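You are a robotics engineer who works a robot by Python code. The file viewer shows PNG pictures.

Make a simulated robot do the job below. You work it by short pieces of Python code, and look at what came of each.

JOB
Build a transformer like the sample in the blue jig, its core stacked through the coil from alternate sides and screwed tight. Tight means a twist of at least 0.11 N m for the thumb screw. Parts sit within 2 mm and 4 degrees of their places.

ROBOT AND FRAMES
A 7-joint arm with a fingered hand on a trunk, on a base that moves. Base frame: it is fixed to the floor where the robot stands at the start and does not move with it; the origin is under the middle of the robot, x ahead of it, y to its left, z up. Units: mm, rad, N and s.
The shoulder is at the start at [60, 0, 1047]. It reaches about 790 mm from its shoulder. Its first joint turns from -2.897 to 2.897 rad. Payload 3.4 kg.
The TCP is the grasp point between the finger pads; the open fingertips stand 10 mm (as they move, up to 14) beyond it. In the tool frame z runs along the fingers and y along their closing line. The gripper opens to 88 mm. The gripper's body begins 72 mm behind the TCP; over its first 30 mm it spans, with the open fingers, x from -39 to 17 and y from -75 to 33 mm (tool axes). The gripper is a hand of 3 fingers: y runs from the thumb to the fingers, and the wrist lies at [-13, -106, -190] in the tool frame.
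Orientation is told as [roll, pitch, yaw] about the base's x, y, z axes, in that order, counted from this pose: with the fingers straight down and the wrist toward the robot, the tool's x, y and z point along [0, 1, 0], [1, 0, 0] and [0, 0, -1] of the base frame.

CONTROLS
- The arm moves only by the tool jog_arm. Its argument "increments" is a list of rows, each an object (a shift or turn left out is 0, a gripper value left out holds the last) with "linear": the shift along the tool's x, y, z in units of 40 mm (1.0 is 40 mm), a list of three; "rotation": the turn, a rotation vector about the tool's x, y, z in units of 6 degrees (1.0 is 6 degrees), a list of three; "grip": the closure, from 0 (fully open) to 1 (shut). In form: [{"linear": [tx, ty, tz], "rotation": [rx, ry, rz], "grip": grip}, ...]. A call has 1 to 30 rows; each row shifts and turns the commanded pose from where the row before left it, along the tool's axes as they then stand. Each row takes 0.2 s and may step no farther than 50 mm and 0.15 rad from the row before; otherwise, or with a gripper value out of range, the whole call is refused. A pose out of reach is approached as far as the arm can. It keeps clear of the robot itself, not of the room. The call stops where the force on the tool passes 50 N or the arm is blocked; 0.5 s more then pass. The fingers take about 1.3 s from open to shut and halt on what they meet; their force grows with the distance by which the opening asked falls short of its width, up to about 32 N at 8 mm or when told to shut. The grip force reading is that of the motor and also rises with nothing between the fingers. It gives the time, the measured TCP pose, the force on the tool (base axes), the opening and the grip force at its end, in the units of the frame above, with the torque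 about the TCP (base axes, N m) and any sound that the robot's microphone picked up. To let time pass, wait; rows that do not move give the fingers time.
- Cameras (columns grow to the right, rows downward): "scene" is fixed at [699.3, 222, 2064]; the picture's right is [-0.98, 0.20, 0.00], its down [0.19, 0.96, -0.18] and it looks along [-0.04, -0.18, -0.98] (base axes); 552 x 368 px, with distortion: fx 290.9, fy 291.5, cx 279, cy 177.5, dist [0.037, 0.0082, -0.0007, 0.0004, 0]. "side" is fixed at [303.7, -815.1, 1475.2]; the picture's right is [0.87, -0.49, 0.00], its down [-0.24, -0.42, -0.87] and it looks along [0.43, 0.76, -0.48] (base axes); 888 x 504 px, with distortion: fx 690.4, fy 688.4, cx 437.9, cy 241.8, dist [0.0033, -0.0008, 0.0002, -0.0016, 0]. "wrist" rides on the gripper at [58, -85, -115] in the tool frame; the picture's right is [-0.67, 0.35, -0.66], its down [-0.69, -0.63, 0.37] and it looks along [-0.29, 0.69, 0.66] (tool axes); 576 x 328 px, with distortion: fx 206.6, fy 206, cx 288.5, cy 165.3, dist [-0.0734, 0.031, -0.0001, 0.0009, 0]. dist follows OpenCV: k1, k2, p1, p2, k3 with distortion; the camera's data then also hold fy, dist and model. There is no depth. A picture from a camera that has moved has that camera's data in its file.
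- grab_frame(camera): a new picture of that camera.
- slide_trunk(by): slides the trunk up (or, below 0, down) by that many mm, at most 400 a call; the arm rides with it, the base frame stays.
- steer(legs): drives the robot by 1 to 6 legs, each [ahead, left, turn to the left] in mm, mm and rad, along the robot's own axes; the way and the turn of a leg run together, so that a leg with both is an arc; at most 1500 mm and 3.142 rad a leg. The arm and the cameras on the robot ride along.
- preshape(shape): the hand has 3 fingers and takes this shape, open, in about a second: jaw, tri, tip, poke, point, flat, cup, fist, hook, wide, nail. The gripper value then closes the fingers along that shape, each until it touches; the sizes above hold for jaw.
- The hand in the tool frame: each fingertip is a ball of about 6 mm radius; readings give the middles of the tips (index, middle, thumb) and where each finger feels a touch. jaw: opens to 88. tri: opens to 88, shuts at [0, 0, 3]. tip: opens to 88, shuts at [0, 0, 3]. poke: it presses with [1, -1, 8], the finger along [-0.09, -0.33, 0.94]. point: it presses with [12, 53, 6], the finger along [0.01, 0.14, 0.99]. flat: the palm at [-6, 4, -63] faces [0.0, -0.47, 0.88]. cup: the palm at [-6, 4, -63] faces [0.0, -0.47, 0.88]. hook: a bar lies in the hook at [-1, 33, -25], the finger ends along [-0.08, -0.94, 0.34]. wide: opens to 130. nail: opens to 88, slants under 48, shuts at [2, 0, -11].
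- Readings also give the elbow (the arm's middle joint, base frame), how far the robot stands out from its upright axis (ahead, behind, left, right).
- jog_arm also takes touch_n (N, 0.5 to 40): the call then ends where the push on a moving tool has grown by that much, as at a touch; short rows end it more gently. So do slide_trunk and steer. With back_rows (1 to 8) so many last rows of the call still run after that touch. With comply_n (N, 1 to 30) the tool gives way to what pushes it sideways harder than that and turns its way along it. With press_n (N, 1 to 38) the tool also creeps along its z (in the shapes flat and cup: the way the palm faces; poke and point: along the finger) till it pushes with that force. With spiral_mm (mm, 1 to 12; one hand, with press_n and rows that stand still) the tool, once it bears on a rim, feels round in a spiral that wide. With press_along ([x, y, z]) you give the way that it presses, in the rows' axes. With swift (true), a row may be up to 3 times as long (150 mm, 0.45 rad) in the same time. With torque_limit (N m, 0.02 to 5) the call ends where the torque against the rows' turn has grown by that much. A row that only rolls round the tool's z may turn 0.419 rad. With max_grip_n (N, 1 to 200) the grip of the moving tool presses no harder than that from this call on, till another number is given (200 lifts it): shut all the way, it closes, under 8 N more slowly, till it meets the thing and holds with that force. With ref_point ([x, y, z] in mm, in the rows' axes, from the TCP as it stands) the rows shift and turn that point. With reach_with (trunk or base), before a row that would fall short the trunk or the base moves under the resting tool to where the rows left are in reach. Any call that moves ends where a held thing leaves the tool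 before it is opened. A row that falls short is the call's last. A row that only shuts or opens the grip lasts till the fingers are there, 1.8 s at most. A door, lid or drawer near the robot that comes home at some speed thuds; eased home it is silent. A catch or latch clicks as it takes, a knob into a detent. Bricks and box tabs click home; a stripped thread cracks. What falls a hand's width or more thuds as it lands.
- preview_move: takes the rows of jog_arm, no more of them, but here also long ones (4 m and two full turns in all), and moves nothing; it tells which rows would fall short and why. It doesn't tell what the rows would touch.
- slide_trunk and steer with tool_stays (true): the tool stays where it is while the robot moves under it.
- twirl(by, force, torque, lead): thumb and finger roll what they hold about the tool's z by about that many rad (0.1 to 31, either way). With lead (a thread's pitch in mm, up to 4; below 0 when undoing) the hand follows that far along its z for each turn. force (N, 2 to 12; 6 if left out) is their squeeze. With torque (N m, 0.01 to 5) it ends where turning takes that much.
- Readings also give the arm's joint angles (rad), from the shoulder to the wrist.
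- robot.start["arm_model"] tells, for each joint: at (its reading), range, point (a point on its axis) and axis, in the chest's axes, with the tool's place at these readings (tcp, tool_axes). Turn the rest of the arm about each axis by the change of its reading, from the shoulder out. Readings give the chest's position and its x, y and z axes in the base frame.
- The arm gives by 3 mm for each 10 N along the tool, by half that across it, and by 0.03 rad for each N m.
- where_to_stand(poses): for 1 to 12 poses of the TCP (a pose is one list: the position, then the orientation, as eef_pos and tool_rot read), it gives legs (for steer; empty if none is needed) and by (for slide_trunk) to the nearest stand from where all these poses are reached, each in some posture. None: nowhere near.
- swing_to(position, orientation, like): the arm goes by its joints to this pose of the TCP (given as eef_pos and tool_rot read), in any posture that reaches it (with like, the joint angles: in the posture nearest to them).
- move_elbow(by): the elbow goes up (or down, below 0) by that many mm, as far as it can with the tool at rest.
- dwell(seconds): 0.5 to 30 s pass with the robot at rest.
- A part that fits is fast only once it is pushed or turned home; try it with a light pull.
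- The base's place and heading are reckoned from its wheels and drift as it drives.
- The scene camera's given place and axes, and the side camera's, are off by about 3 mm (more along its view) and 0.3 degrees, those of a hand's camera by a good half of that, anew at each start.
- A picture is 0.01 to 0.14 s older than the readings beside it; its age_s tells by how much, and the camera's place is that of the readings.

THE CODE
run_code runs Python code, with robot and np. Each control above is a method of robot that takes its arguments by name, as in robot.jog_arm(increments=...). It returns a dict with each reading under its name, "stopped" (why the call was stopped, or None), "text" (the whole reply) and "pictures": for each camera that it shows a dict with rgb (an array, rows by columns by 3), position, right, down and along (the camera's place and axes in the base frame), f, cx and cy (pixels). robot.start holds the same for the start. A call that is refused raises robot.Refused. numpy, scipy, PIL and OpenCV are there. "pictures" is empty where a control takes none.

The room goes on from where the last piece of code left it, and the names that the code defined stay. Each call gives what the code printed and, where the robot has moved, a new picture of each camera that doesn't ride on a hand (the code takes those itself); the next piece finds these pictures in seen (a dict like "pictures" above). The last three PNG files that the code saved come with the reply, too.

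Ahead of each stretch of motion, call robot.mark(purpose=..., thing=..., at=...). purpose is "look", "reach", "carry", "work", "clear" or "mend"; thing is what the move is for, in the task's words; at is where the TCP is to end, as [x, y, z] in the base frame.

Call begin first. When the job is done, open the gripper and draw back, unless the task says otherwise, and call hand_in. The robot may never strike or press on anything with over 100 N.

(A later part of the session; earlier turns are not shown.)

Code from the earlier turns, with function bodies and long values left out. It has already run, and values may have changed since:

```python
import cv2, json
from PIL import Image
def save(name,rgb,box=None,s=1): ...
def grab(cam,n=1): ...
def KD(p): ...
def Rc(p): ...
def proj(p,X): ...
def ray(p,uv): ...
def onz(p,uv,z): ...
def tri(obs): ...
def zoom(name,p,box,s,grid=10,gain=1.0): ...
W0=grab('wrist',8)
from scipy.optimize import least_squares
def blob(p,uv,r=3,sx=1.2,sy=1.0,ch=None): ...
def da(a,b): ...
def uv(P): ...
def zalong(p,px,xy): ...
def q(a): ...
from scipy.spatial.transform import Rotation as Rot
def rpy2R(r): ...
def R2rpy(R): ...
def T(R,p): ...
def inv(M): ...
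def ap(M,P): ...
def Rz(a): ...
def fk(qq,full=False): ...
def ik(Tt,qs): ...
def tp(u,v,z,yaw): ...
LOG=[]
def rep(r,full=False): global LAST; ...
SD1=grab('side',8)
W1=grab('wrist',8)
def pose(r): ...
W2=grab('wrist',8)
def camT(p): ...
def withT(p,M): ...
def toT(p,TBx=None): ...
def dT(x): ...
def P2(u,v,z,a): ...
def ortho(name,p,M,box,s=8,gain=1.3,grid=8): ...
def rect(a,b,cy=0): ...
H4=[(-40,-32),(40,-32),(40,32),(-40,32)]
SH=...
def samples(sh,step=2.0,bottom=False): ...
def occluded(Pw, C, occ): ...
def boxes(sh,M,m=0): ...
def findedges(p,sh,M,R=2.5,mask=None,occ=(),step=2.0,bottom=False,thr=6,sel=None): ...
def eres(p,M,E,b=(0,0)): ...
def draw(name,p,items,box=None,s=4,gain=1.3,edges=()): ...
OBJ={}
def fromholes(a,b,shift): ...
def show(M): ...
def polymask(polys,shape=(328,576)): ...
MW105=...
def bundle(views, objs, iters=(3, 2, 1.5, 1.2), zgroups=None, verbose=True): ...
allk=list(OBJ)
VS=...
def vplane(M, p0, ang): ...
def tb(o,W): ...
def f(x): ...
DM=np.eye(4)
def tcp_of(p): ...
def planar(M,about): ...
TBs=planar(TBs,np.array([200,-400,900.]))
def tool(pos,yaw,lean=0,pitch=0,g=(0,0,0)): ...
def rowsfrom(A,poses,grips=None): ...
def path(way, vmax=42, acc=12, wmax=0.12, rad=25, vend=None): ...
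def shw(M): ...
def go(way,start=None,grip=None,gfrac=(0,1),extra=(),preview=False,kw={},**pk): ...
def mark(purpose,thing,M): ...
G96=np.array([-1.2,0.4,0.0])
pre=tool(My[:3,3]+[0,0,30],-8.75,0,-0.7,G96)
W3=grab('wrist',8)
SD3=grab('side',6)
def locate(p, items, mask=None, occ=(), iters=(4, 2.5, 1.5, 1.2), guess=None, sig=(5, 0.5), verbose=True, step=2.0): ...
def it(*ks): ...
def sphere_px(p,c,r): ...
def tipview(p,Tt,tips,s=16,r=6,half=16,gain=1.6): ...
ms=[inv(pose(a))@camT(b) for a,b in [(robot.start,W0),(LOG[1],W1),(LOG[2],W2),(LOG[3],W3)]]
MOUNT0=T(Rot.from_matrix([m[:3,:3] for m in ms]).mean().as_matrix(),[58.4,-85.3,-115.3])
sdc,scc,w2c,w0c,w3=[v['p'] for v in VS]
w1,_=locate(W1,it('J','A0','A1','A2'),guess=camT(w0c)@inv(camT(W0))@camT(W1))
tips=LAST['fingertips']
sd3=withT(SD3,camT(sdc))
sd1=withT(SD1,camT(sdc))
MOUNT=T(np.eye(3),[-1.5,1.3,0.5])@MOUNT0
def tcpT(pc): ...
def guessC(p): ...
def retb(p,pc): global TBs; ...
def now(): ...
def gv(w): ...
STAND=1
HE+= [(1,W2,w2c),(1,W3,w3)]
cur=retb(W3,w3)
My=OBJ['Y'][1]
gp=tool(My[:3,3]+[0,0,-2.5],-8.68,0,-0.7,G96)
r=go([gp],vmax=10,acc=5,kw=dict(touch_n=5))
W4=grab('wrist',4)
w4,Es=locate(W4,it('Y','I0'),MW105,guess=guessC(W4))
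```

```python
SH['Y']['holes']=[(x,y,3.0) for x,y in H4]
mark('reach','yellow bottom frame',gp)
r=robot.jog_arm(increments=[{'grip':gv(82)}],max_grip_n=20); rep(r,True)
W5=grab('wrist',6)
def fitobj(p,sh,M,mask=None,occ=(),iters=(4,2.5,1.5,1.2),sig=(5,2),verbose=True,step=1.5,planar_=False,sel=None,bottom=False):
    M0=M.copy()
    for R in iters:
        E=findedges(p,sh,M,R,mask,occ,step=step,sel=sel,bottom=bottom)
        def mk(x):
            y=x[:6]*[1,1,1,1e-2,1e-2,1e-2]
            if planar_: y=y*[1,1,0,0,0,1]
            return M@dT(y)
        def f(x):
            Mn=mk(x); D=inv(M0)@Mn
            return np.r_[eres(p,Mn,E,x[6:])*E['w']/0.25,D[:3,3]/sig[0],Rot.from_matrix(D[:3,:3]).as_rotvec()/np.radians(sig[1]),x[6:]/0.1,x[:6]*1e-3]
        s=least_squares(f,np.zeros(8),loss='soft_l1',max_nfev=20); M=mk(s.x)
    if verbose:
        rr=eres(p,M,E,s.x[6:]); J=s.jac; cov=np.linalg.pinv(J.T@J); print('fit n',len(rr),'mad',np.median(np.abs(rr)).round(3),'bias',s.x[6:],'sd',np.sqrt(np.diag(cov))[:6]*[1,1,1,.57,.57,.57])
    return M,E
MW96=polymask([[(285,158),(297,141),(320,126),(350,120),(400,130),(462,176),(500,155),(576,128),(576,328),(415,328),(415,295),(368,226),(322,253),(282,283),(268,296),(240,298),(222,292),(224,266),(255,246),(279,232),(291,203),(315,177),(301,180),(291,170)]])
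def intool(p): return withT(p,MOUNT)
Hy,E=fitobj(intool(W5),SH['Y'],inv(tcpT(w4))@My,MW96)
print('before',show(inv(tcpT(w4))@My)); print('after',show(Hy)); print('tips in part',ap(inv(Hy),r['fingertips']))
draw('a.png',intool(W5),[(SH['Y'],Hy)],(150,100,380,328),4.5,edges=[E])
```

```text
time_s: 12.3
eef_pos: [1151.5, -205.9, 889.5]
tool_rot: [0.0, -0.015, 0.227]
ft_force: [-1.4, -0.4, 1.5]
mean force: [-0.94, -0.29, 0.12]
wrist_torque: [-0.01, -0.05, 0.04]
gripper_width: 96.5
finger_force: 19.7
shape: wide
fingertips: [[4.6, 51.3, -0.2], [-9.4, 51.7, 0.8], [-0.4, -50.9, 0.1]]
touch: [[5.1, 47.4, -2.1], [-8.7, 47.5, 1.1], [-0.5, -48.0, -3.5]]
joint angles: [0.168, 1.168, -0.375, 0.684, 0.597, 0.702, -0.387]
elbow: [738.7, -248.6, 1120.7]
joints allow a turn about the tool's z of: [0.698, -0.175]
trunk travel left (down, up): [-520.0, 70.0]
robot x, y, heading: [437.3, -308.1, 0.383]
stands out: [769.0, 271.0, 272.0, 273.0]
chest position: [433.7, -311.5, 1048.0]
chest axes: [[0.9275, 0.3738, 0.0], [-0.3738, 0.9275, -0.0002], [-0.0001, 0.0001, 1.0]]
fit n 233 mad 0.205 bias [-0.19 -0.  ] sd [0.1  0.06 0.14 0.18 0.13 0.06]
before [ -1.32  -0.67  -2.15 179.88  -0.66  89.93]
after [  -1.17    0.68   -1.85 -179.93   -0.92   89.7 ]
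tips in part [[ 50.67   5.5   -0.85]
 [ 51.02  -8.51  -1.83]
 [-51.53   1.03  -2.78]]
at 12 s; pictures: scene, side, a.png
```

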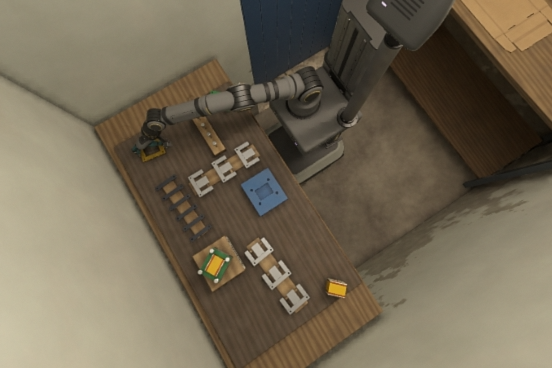

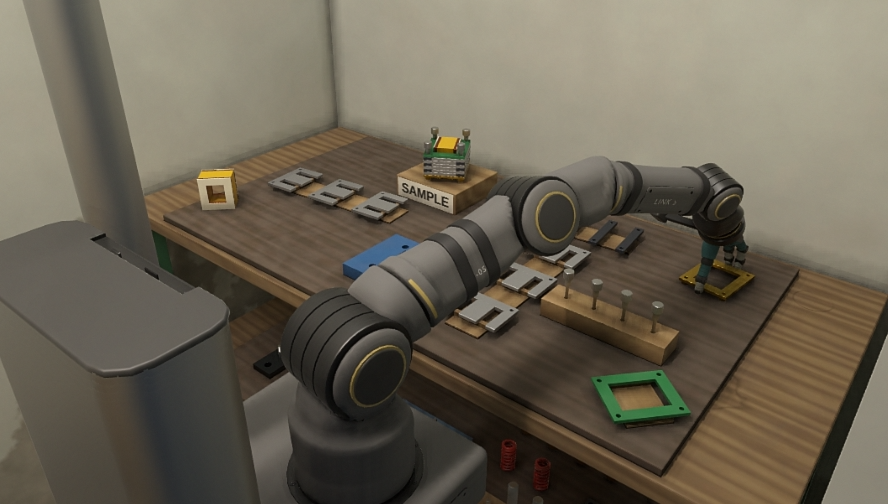

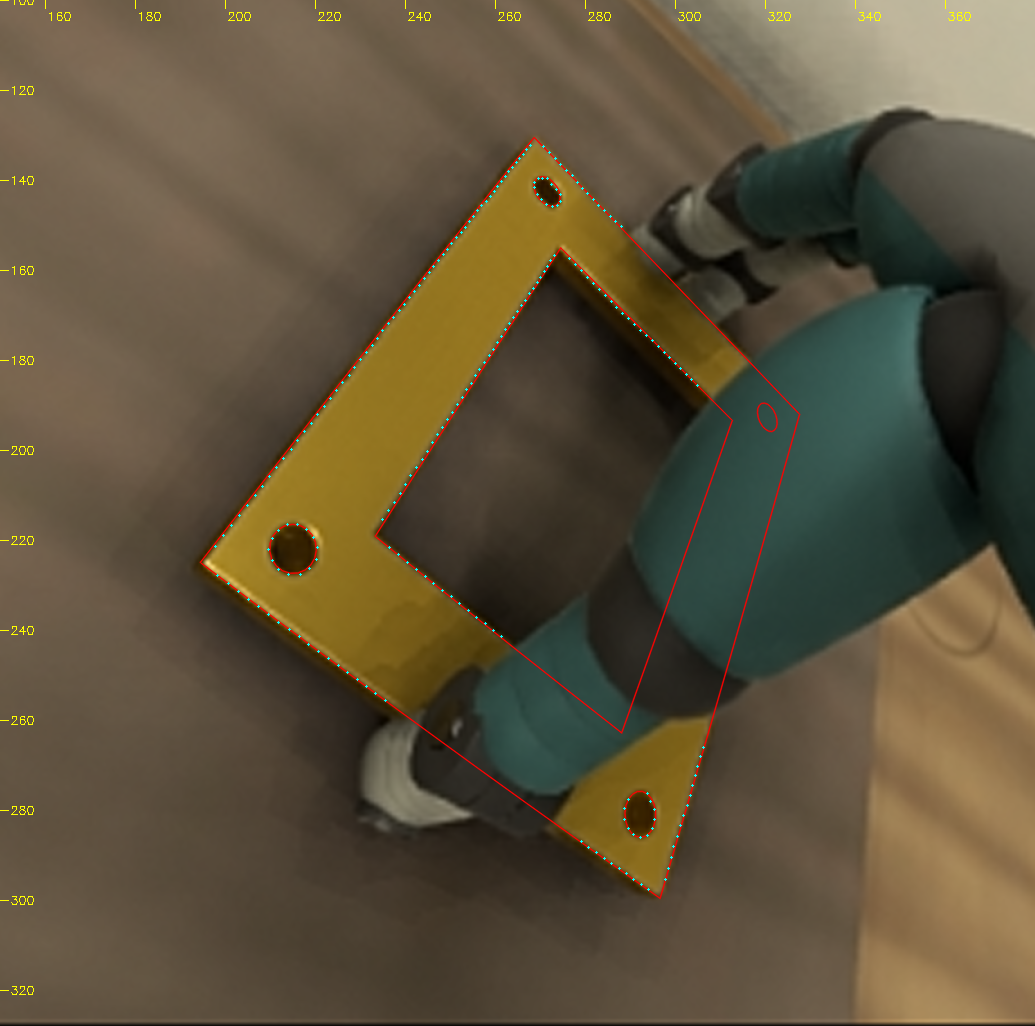

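```python
MOUNT_old=MOUNT.copy(); MOUNT=T(np.eye(3),[-1.5,0.35,-0.45])@MOUNT0
Hy=MOUNT@inv(MOUNT_old)@Hy
retb(W4,w4); cur=now()
def place(H,u,v,z,a=0): return P2(u,v,z,a)@inv(H)
pre=place(Hy,0,0,921)
up=cur.copy(); up[2,3]+=55; up[:2,3]+=[-10,12]
mid=pre.copy(); mid[:3,3]+=[35,-45,45]
mark('carry','yellow bottom frame',pre)
r=go([up,mid,pre],start=cur,vmax=40,acc=9)
print(r['text'])
W6=grab('wrist',6)
Hy2,E=fitobj(intool(W6),SH['Y'],Hy,MW96); print(show(Hy),show(Hy2))
g=withT(W6,guessC(W6))
w6,Es=locate(W6,it('J'),MW96,occ=boxes(SH['Y'],tcpT(g)@Hy2,3),guess=guessC(W6),iters=(6,4,2.5,1.5,1.2))
print('Y in table',show(tcpT(w6)@Hy2))
draw('a.png',w6,it('J')+[(SH['Y'],tcpT(w6)@Hy2)],(100,60,400,328),4,edges=Es+[E])
```

```text
t 16.5 pos [737.6, 52.3, 927.4] rot [-0.002, -0.025, 0.373] F [-0.3, 0.0, 0.2] M [-0.04, -0.04, 0.0] w 80.7 gf 0.1 stop stopped in row 19: the held thing left the tool; the commanded pose is now the measured one
   joints allow a turn about the tool's z of [2.793, -0.349]
   stopped in row 19 the held thing left the tool; the commanded pose is now the measured one
  now [ 10.26 -12.5  928.29  -0.08  -1.27  -0.35] err [  9.94 -13.66  10.09] q [-1.87  0.43 -1.28  2.17 -0.07  0.32  0.8 ] tips [[5.7, 46.3, 2.6], [-8.8, 47.1, 2.8], [0.0, -49.2, 2.0]]
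time_s: 16.5
eef_pos: [737.6, 52.3, 927.4]
tool_rot: [-0.002, -0.025, 0.373]
ft_force: [-0.3, 0.0, 0.2]
wrist_torque: [-0.04, -0.04, 0.0]
gripper_width: 80.7
finger_force: 0.1
shape: wide
fingertips: [[5.7, 46.3, 2.6], [-8.8, 47.1, 2.8], [0.0, -49.2, 2.0]]
joint angles: [-1.869, 0.433, -1.278, 2.166, -0.066, 0.318, 0.799]
elbow: [439.7, -177.2, 1280.8]
joints allow a turn about the tool's z of: [2.793, -0.349]
trunk travel left (down, up): [-520.0, 70.0]
robot x, y, heading: [437.4, -308.2, 0.383]
stands out: [479.0, 271.0, 302.0, 273.0]
chest position: [433.3, -311.2, 1048.0]
chest axes: [[0.9275, 0.3739, 0.0004], [-0.3739, 0.9275, -0.0006], [-0.0006, 0.0004, 1.0]]
stopped in row 19: the held thing left the tool; the commanded pose is now the measured one
fit n 101 mad 0.229 bias [-0.41  0.36] sd [0.18 0.16 0.29 0.4  0.4  0.14]
[  -1.17   -0.27   -2.8  -179.93   -0.92   89.7 ] [  0.38  -0.89  -1.52 178.47  -0.47  88.57]
locate n 188 mad 0.066 bias [ 0.02 -0.56] dpos [-0.49  1.41 -0.29] drot [-0.22 -0.22 -0.1 ]
Y in table [  9.17 -11.29 930.05  -1.87  -1.01   0.98]
at 16 s; pictures: scene, side, a.png
```

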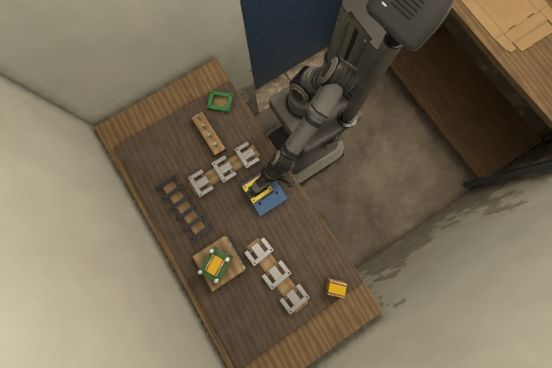

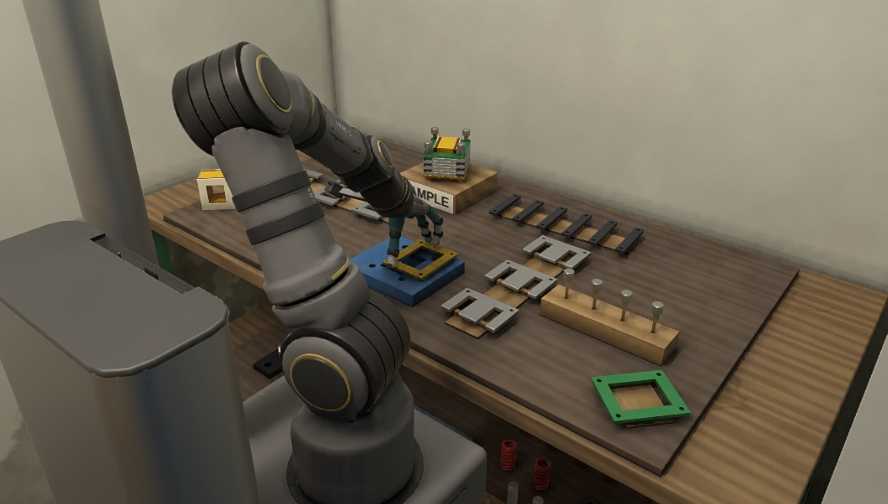

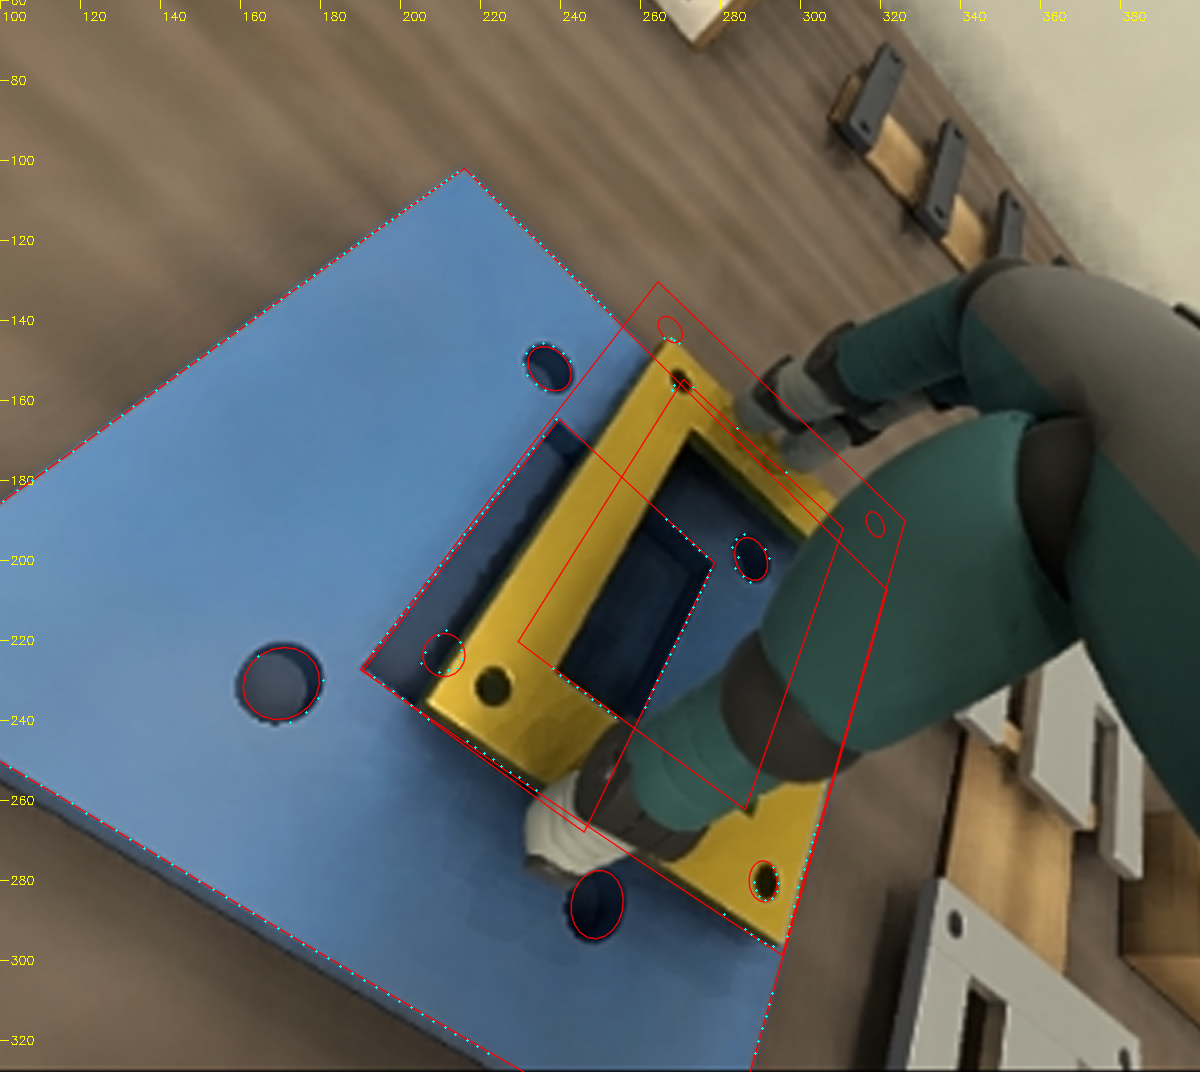

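```python
SH['J']['holes']=[(x,y,5.6) for x,y in H4]
SD6=grab('side',8); sd6=withT(SD6,camT(sdc))
g=withT(W6,camT(w6))
def f(x):
    M=dT(x); return np.r_[(proj(g,ap(M,[[40,32,0],[-40,32,0],[-40,-32,0],[48,40,0],[-48,40,0],[-48,-40,0]]))-[(270,155.3),(223,231.5),(291.3,280.3),(267,144),(206.3,235.5),(296,296)]).ravel()]
s=least_squares(f,[15,-20,912,0,0,0]); print(s.x,s.fun)
MW80=polymask([[(280,165),(295,146),(320,130),(350,120),(400,130),(462,176),(500,155),(576,128),(576,328),(415,328),(415,295),(368,226),(318,250),(282,270),(268,279),(246,283),(228,276),(229,258),(255,238),(278,226),(290,201),(308,184),(295,183),(284,174)]])
My,E=fitobj(g,SH['Y'],dT(s.x),MW80); print(show(My))
w6,Es=locate(W6,it('J','A0','A1','I5','I4'),MW80,occ=boxes(SH['Y'],My,3),guess=camT(w6))
My,E=fitobj(w6,SH['Y'],My,MW80); print(show(My)); print('bosses',ap(My,[(x,y,-10) for x,y in H4])); print('tcp',shw(tcpT(w6)))
draw('a.png',w6,it('J')+[(SH['Y'],My)],(140,90,400,328),4.5,edges=Es+[E])
draw('b.png',sd6,[(SH['Y'],My)],(345,205,475,310),10,gain=1.6)
print([ (l['time_s'],l['ft_force']) for l in LOG])
```

```text
[ 15.6  -23.65 915.5   -0.01  -0.     0.02] [-0.05 -0.04  0.29  0.13  0.26 -0.3   0.02  0.06 -0.25 -0.08 -0.26  0.22]
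fit n 231 mad 0.148 bias [-0.17  0.  ] sd [0.11 0.08 0.15 0.17 0.14 0.06]
[ 15.13 -23.33 916.26  -0.15   0.16   1.33]
locate n 701 mad 0.138 bias [-0.06 -0.18] dpos [ 0.46 -0.86  0.62] drot [0.26 0.21 0.03]
fit n 231 mad 0.147 bias [-0.17  0.  ] sd [0.11 0.08 0.15 0.17 0.14 0.06]
[ 15.17 -23.56 916.23   0.12   0.36   1.36]
bosses [[-24.12 -56.48 906.41]
 [ 55.86 -54.58 905.91]
 [ 54.34   9.4  906.04]
 [-25.64   7.5  906.55]]
tcp [ 10.18 -11.97 928.6   -0.04  -1.28  -0.42]
[(0.9, [-0.1, -0.9, 0.3]), (3.1, [0.3, -0.9, 0.2]), (6.3, [-0.6, 0.2, 0.1]), (9.6, [0.0, 0.5, 0.1]), (11.4, [-0.7, 0.7, 0.2]), (12.3, [-1.4, -0.4, 1.5]), (16.5, [-0.3, 0.0, 0.2])]
at 16 s; pictures: a.png, b.png
```

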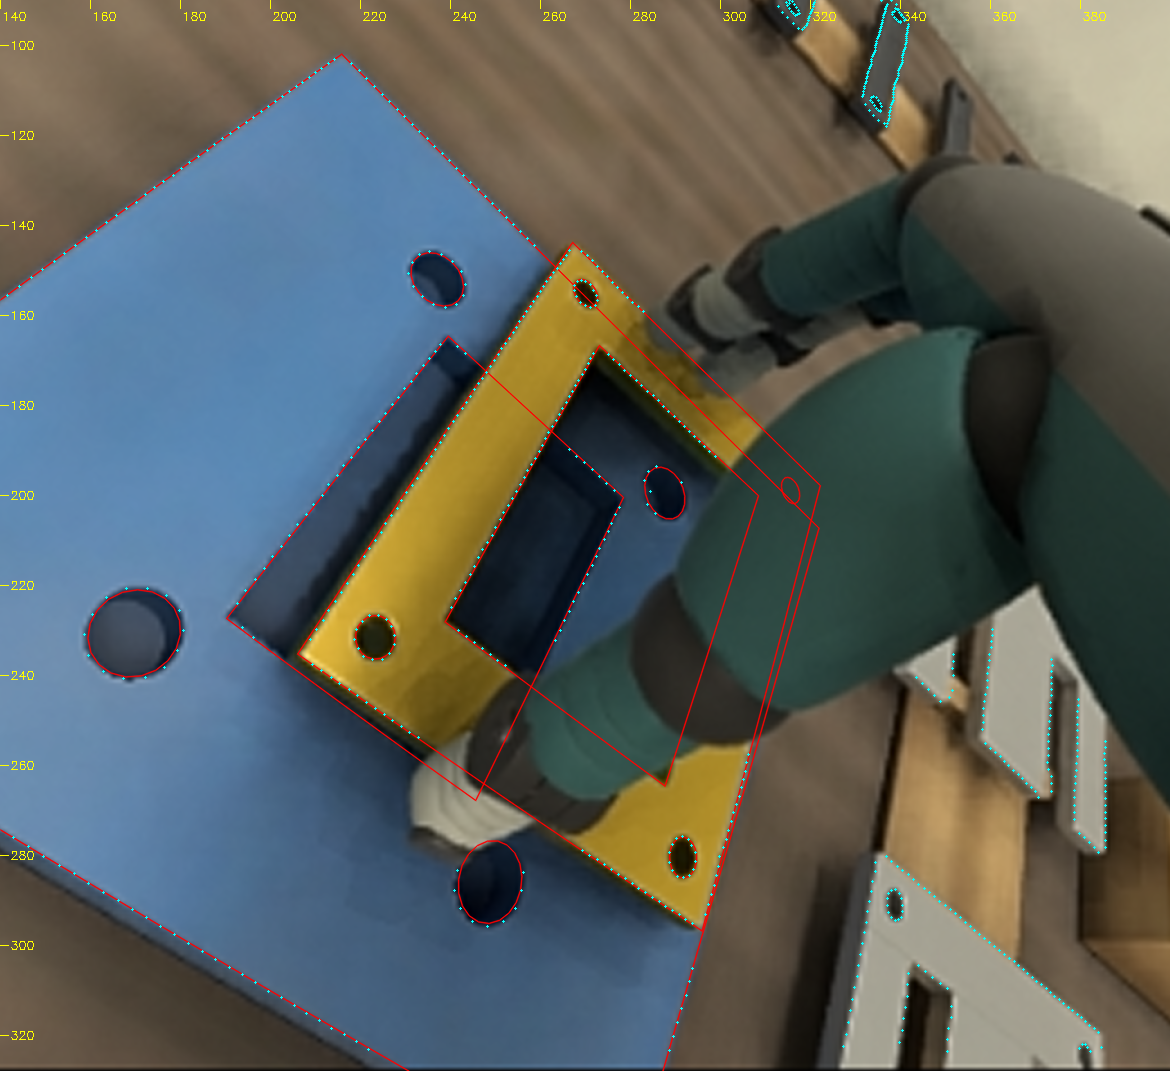

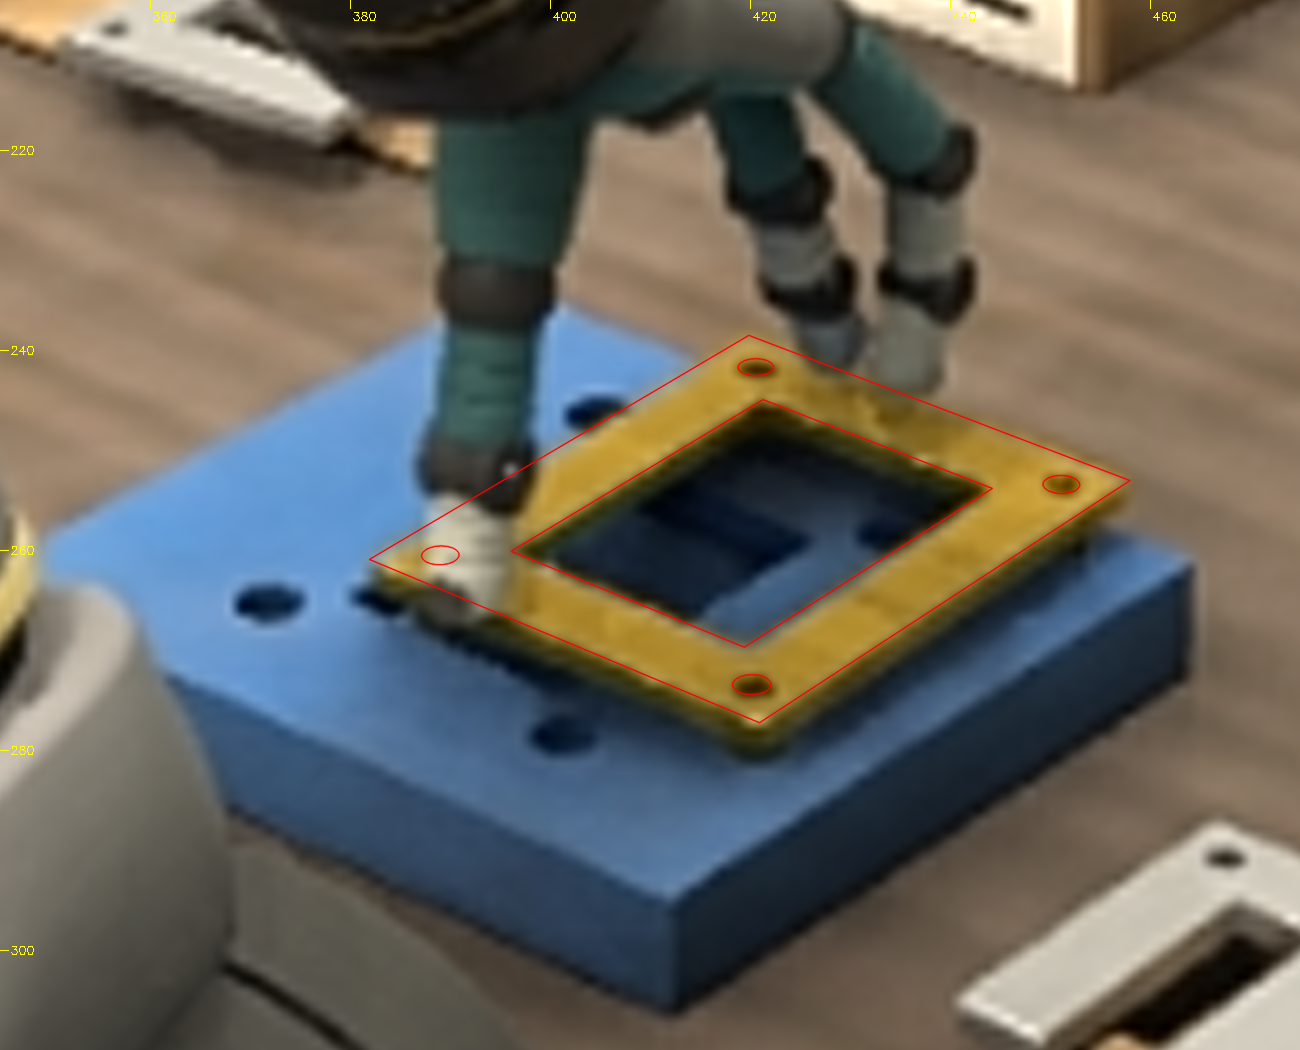

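```python
HE.append((1,W6,w6))
cur=retb(W6,w6)
e=show(My)
gp=tool([e[0],e[1],916.1-3.0],e[5],0,-1.0,G96)
ab=gp.copy(); ab[2,3]=cur[2,3]-1
mark('mend','yellow bottom frame',gp)
rows=rowsfrom(cur,path([cur,ab],vmax=5,acc=4)+path([ab,gp],vmax=5,acc=3)); rows[0]['grip']=gv(107)
r=robot.jog_arm(increments=rows,touch_n=4); rep(r)
W7=grab('wrist',4)
w7,Es=locate(W7,it('J','A0','A1','I5','I4'),MW105,occ=boxes(SH['Y'],My,3),guess=guessC(W7))
My7,E=fitobj(w7,SH['Y'],My,MW105); print(show(My7)); print('tcp',shw(tcpT(w7)),shw(gp),shw(now()))
print(r['fingertips'],ap(inv(My7)@tcpT(w7),r['fingertips']))
```

```text
t 18.6 pos [744.9, 43.9, 911.7] rot [-0.002, -0.024, 0.403] F [-0.4, 0.1, 1.0] M [-0.02, 0.03, 0.01] w 107.7 gf 0.0 stop None
   joints allow a turn about the tool's z of [2.967, -0.349]
locate n 664 mad 0.167 bias [-0.05 -0.19] dpos [ 1.07 -0.76 -0.45] drot [ 0.07  0.02 -0.01]
fit n 242 mad 0.219 bias [-0.16 -0.03] sd [0.1  0.06 0.14 0.16 0.1  0.07]
[ 15.3  -23.62 916.1    0.13   0.31   1.44]
tcp [ 14.74 -22.36 913.55  -0.03  -1.25   1.22] [ 14.74 -22.37 913.09  -0.    -1.     1.36] [ 13.71 -21.73 914.1   -0.09  -1.26   1.23]
[[4.8, 59.0, -4.1], [-9.1, 58.8, -3.5], [-0.1, -59.5, -4.1]] [[ 58.37   5.86   3.13]
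 [ 58.14  -8.04   2.56]
 [-60.1    1.4   -0.07]]
at 19 s; pictures: scene, side
```

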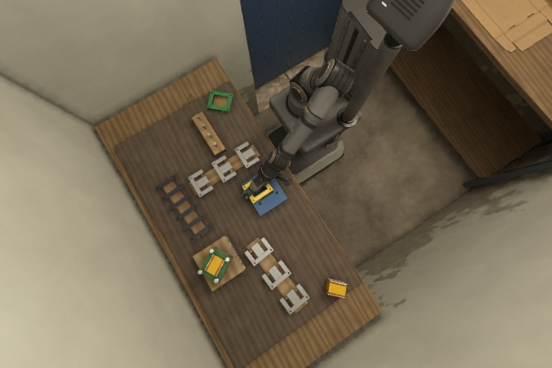

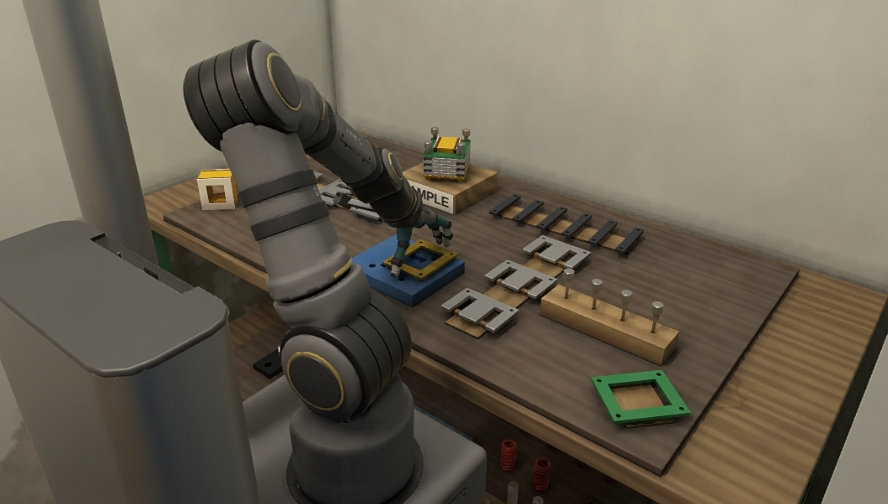

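```python
HE.append((1,W7,w7)); cur=retb(W7,w7)
gp=tool([15.5,-23.6,916.1-3.1],1.3,0,-0.5,G96)
rows=rowsfrom(cur,[gp])+[{'grip':gv(86)}]
r=robot.jog_arm(increments=rows,max_grip_n=5); rep(r); print(r['fingertips'])
W8=grab('wrist',4)
w8,Es=locate(W8,it('J','A0','A1','I5','I4'),MW96,occ=boxes(SH['Y'],My,3),guess=guessC(W8))
My8,E=fitobj(w8,SH['Y'],My,MW96); print(show(My8)); print('tcp',shw(tcpT(w8)),shw(gp),shw(now()))
Hy=inv(tcpT(w8))@My8
print(show(Hy)); print(ap(inv(Hy),r['fingertips'])); print(ap(inv(Hy),r['touch']))
draw('a.png',w8,[(SH['Y'],My8)],(180,110,360,310),5,edges=[E])
zoom('b.png',grab('side',6),(370,205,470,300),10,gain=1.6)
```

```text
t 20.0 pos [746.5, 44.1, 912.4] rot [-0.004, -0.015, 0.402] F [1.6, -0.4, 2.1] M [0.03, -0.08, -0.01] w 95.2 gf 5.2 stop None
   touch [[4.7, 47.4, -1.3], [-9.9, 46.8, 3.1], [0.5, -48.6, -1.8]]
   joints allow a turn about the tool's z of [2.793, -0.349]
[[5.1, 51.7, 0.9], [-8.4, 50.7, 3.3], [0.0, -53.7, -0.4]]
locate n 654 mad 0.16 bias [-0.07 -0.23] dpos [0.17 0.52 0.97] drot [ 0.01 -0.08  0.04]
fit n 236 mad 0.187 bias [-0.2  -0.04] sd [0.1  0.06 0.13 0.17 0.12 0.06]
[ 14.53 -23.51 916.15   0.06   0.2    1.33]
tcp [ 16.31 -22.65 913.59  -0.16  -0.74   1.21] [ 15.07 -22.41 913.    -0.    -0.5    1.3 ] [ 15.94 -23.24 912.51  -0.16  -0.66   1.18]
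[  -0.83   -1.76   -2.58 -179.78   -0.95   89.88]
[[ 53.52   5.8   -2.62]
 [ 52.53  -7.71  -4.99]
 [-51.9    0.92  -3.04]]
[[ 49.19   5.42  -0.49]
 [ 48.63  -9.2   -4.85]
 [-46.82   1.42  -1.56]]
at 20 s; pictures: scene, side, a.png, b.png
```

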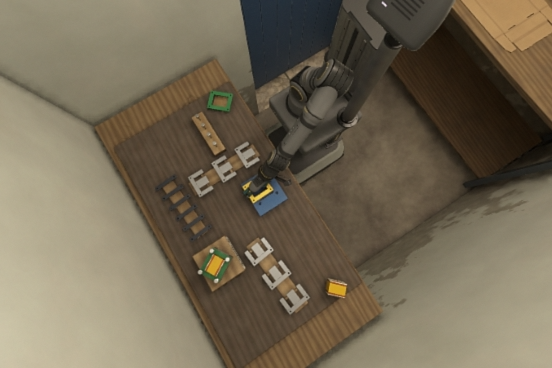

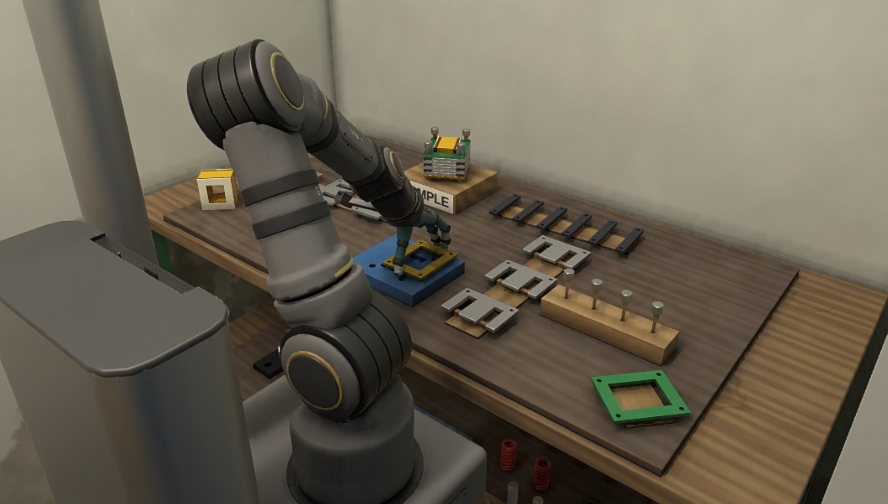

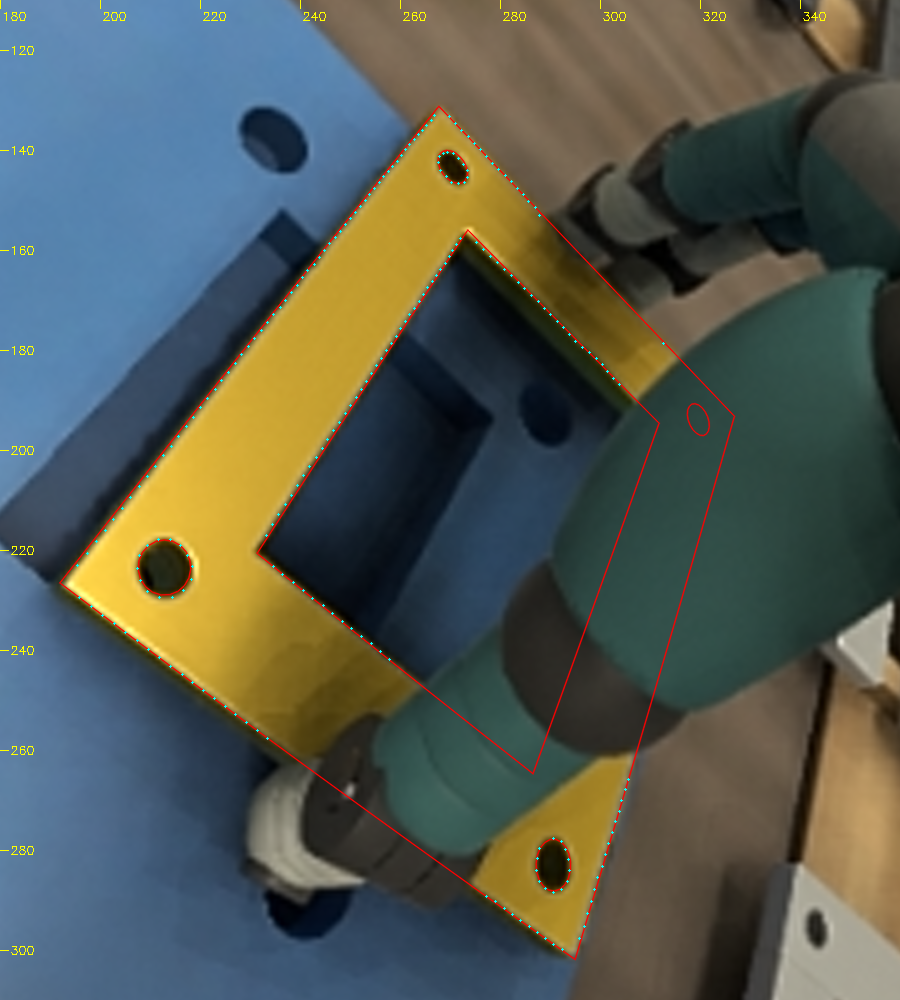

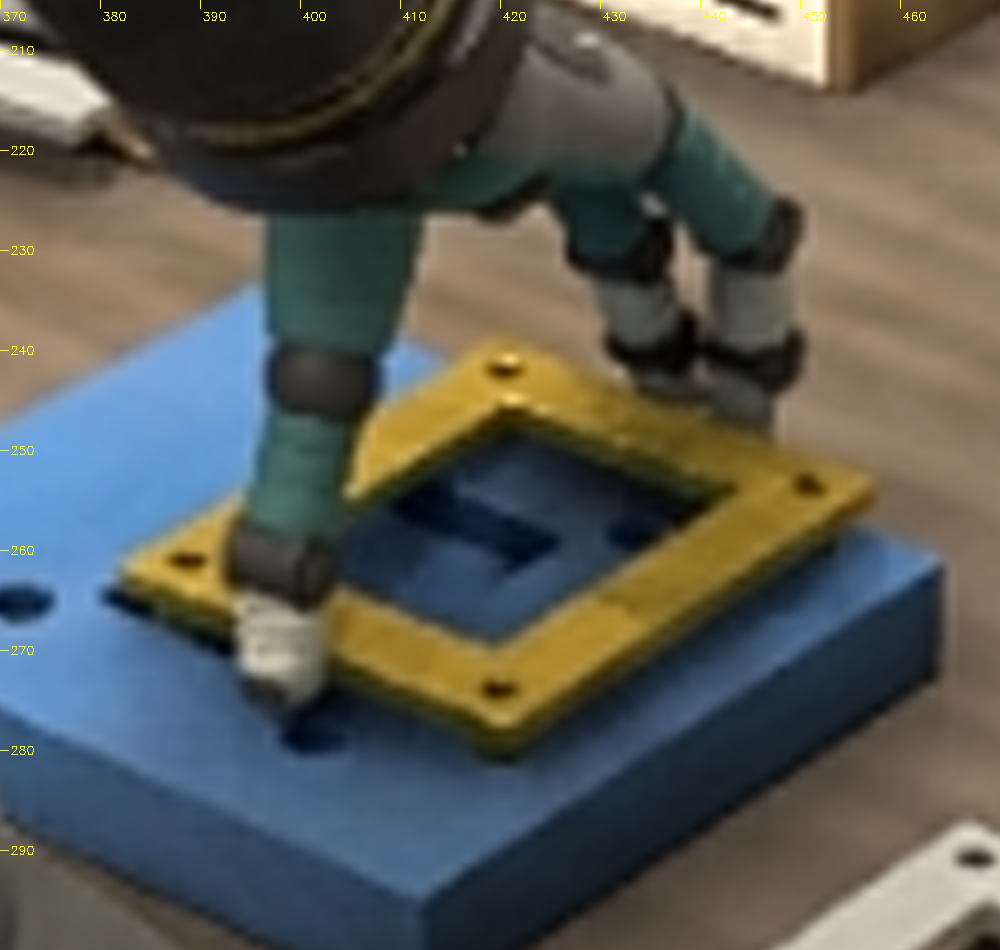

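```python
HE.append((1,W8,w8)); cur=retb(W8,w8)
pre=place(Hy,0,0,919)
up=cur.copy(); up[2,3]+=3.5
mark('mend','yellow bottom frame',pre)
r=go([up,pre],start=cur,vmax=10,acc=3,rad=2); print(r.get('mean force'))
def look(shk,H,mask,items,occ=(),n=4,name='a.png',box=(120,70,400,328),s=4):
    W=grab('wrist',n)
    H2,E=fitobj(intool(W),SH[shk],H,mask,iters=(3,2,1.2))
    g=withT(W,guessC(W))
    w,Es=locate(W,items,mask,occ=boxes(SH[shk],tcpT(g)@H2,2.5)+list(occ),guess=guessC(W))
    HE.append((STAND,W,w)); cur=retb(W,w)
    print('in hand',show(H2),'change',show(inv(H)@H2)); print('part in table',show(cur@H2),'tcp',shw(cur))
    if name: draw(name,w,items+[(SH[shk],cur@H2)],box,s,edges=Es+[E])
    return w,cur,H2
w9,cur,Hy=look('Y',Hy,MW96,it('J','A0','A1','I5','I4'))
```

```text
t 21.9 pos [723.9, 60.0, 913.7] rot [0.0, -0.012, 0.384] F [0.0, 0.6, -1.8] M [-0.01, -0.02, -0.01] w 93.3 gf 5.0 stop None
   touch [[5.1, 46.7, 0.8], [-9.4, 46.3, 2.4], [-0.9, -49.0, -0.8]]
   joints allow a turn about the tool's z of [2.793, -0.349]
  now [  1.52   1.41 915.79  -0.18  -0.65   0.26] err [-0.28  0.6  -0.65] q [-1.85  0.46 -1.22  2.16 -0.04  0.3   0.82] tips [[5.1, 51.7, 0.9], [-8.4, 50.7, 3.3], [-0.2, -52.9, -0.9]]
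None
fit n 235 mad 0.207 bias [-0.17 -0.03] sd [0.09 0.05 0.13 0.18 0.12 0.06]
locate n 588 mad 0.111 bias [-0.   -0.09] dpos [-0.15 -0.69 -0.32] drot [ 0.13  0.04 -0.05]
in hand [ -0.55  -1.47  -0.66 177.4   -1.49  90.27] change [ 0.32  0.27 -1.92 -2.81  0.54 -0.39]
part in table [ -0.24   0.34 915.92  -2.65   0.88  -0.06] tcp [  1.23   0.9  915.28  -0.05  -0.6    0.21]
at 22 s; pictures: scene, side, a.png
```

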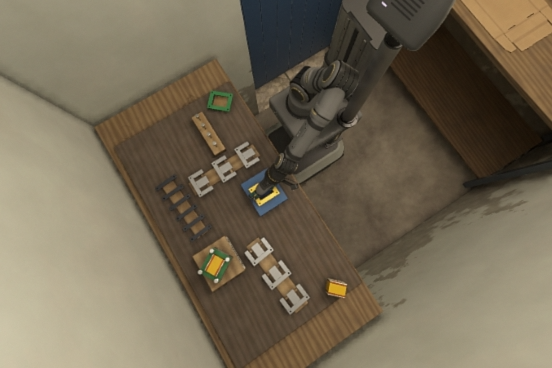

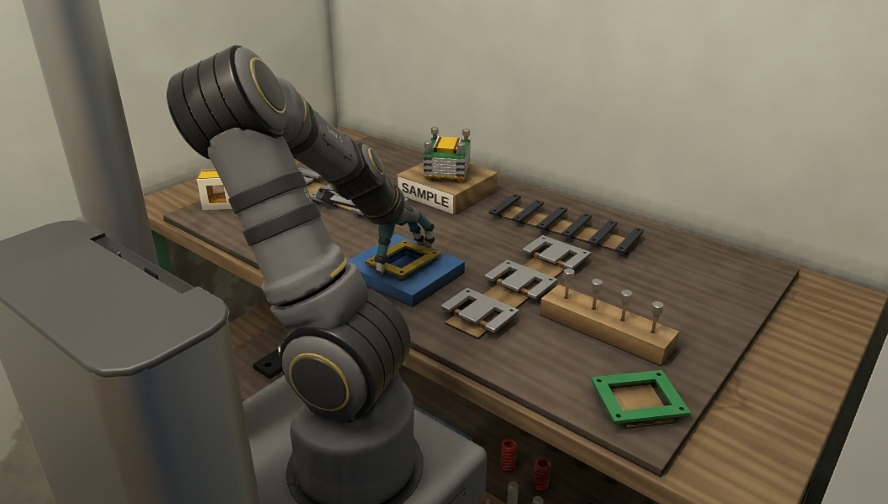

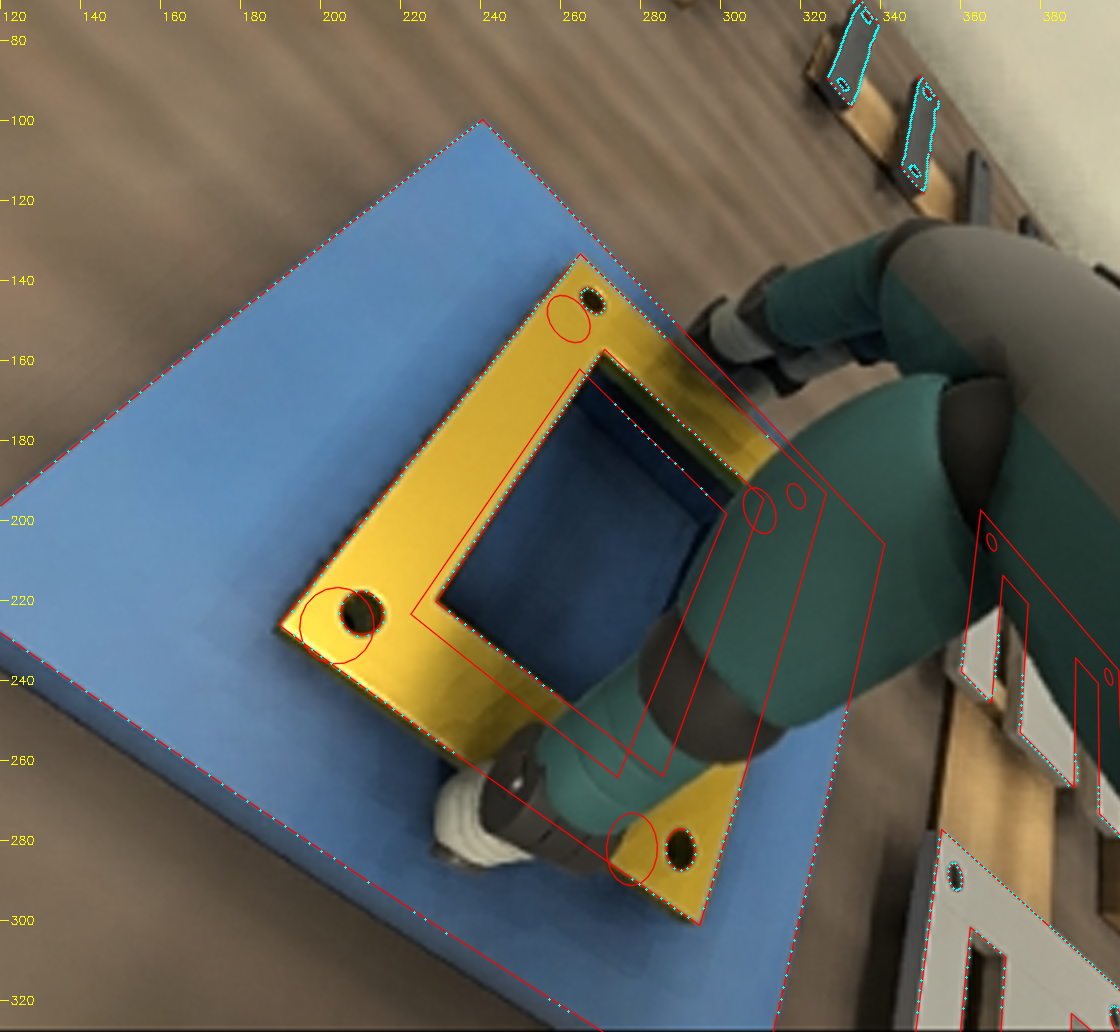

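```python
r=robot.dwell(seconds=1.0); rep(r); print(r['fingertips'])
w9,cur,Hy=look('Y',Hy,MW96,it('J','A0','A1','I5','I4'),name=None)
r=robot.dwell(seconds=1.0); rep(r); print(r['fingertips'])
w9,cur,Hy=look('Y',Hy,MW96,it('J','A0','A1','I5','I4'),box=(180,110,360,310),s=5)
zoom('b.png',grab('side',6),(350,205,450,300),10,gain=1.6)
```

```text
t 22.9 pos [724.0, 60.0, 913.6] rot [0.0, -0.011, 0.384] F [-0.3, 0.0, -1.5] M [0.0, 0.03, -0.07] w 93.2 gf 4.9 stop None
   mean force [0.57, 0.55, -1.95]
   touch [[5.1, 47.5, 1.0], [-9.2, 47.6, 3.3], [0.2, -48.8, -1.3]]
[[5.1, 51.7, 0.9], [-8.4, 50.7, 3.3], [-0.2, -52.9, -0.9]]
fit n 235 mad 0.223 bias [-0.17 -0.03] sd [0.1  0.05 0.13 0.19 0.13 0.06]
locate n 589 mad 0.109 bias [ 0.   -0.08] dpos [ 0.09 -0.3   0.2 ] drot [ 0.13  0.05 -0.  ]
in hand [ -0.46  -1.42  -0.56 177.5   -1.56  90.09] change [ 0.06  0.09 -0.09  0.09  0.06  0.18]
part in table [ -0.17   0.37 915.78  -2.56   0.99   0.08] tcp [  1.25   0.84 915.23  -0.06  -0.57   0.17]
t 23.9 pos [724.0, 60.0, 913.6] rot [0.0, -0.011, 0.384] F [1.2, 0.1, -1.6] M [0.01, -0.03, -0.02] w 93.2 gf 5.1 stop None
   mean force [0.4, 0.57, -2.05]
   touch [[4.5, 47.2, 1.1], [-9.2, 47.3, 2.7], [-0.9, -48.7, -0.8]]
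[[5.1, 51.7, 0.9], [-8.4, 50.7, 3.3], [-0.2, -52.9, -0.9]]
fit n 235 mad 0.226 bias [-0.17 -0.03] sd [0.1  0.05 0.13 0.19 0.13 0.06]
locate n 583 mad 0.112 bias [ 0.   -0.08] dpos [ 0.08 -0.26  0.18] drot [0.13 0.05 0.  ]
in hand [ -0.46  -1.42  -0.56 177.53  -1.56  90.09] change [-0.    0.    0.    0.03 -0.    0.  ]
part in table [ -0.18   0.38 915.77  -2.53   0.99   0.08] tcp [  1.24   0.84 915.22  -0.06  -0.57   0.17]
at 24 s; pictures: scene, side, a.png, b.png
```

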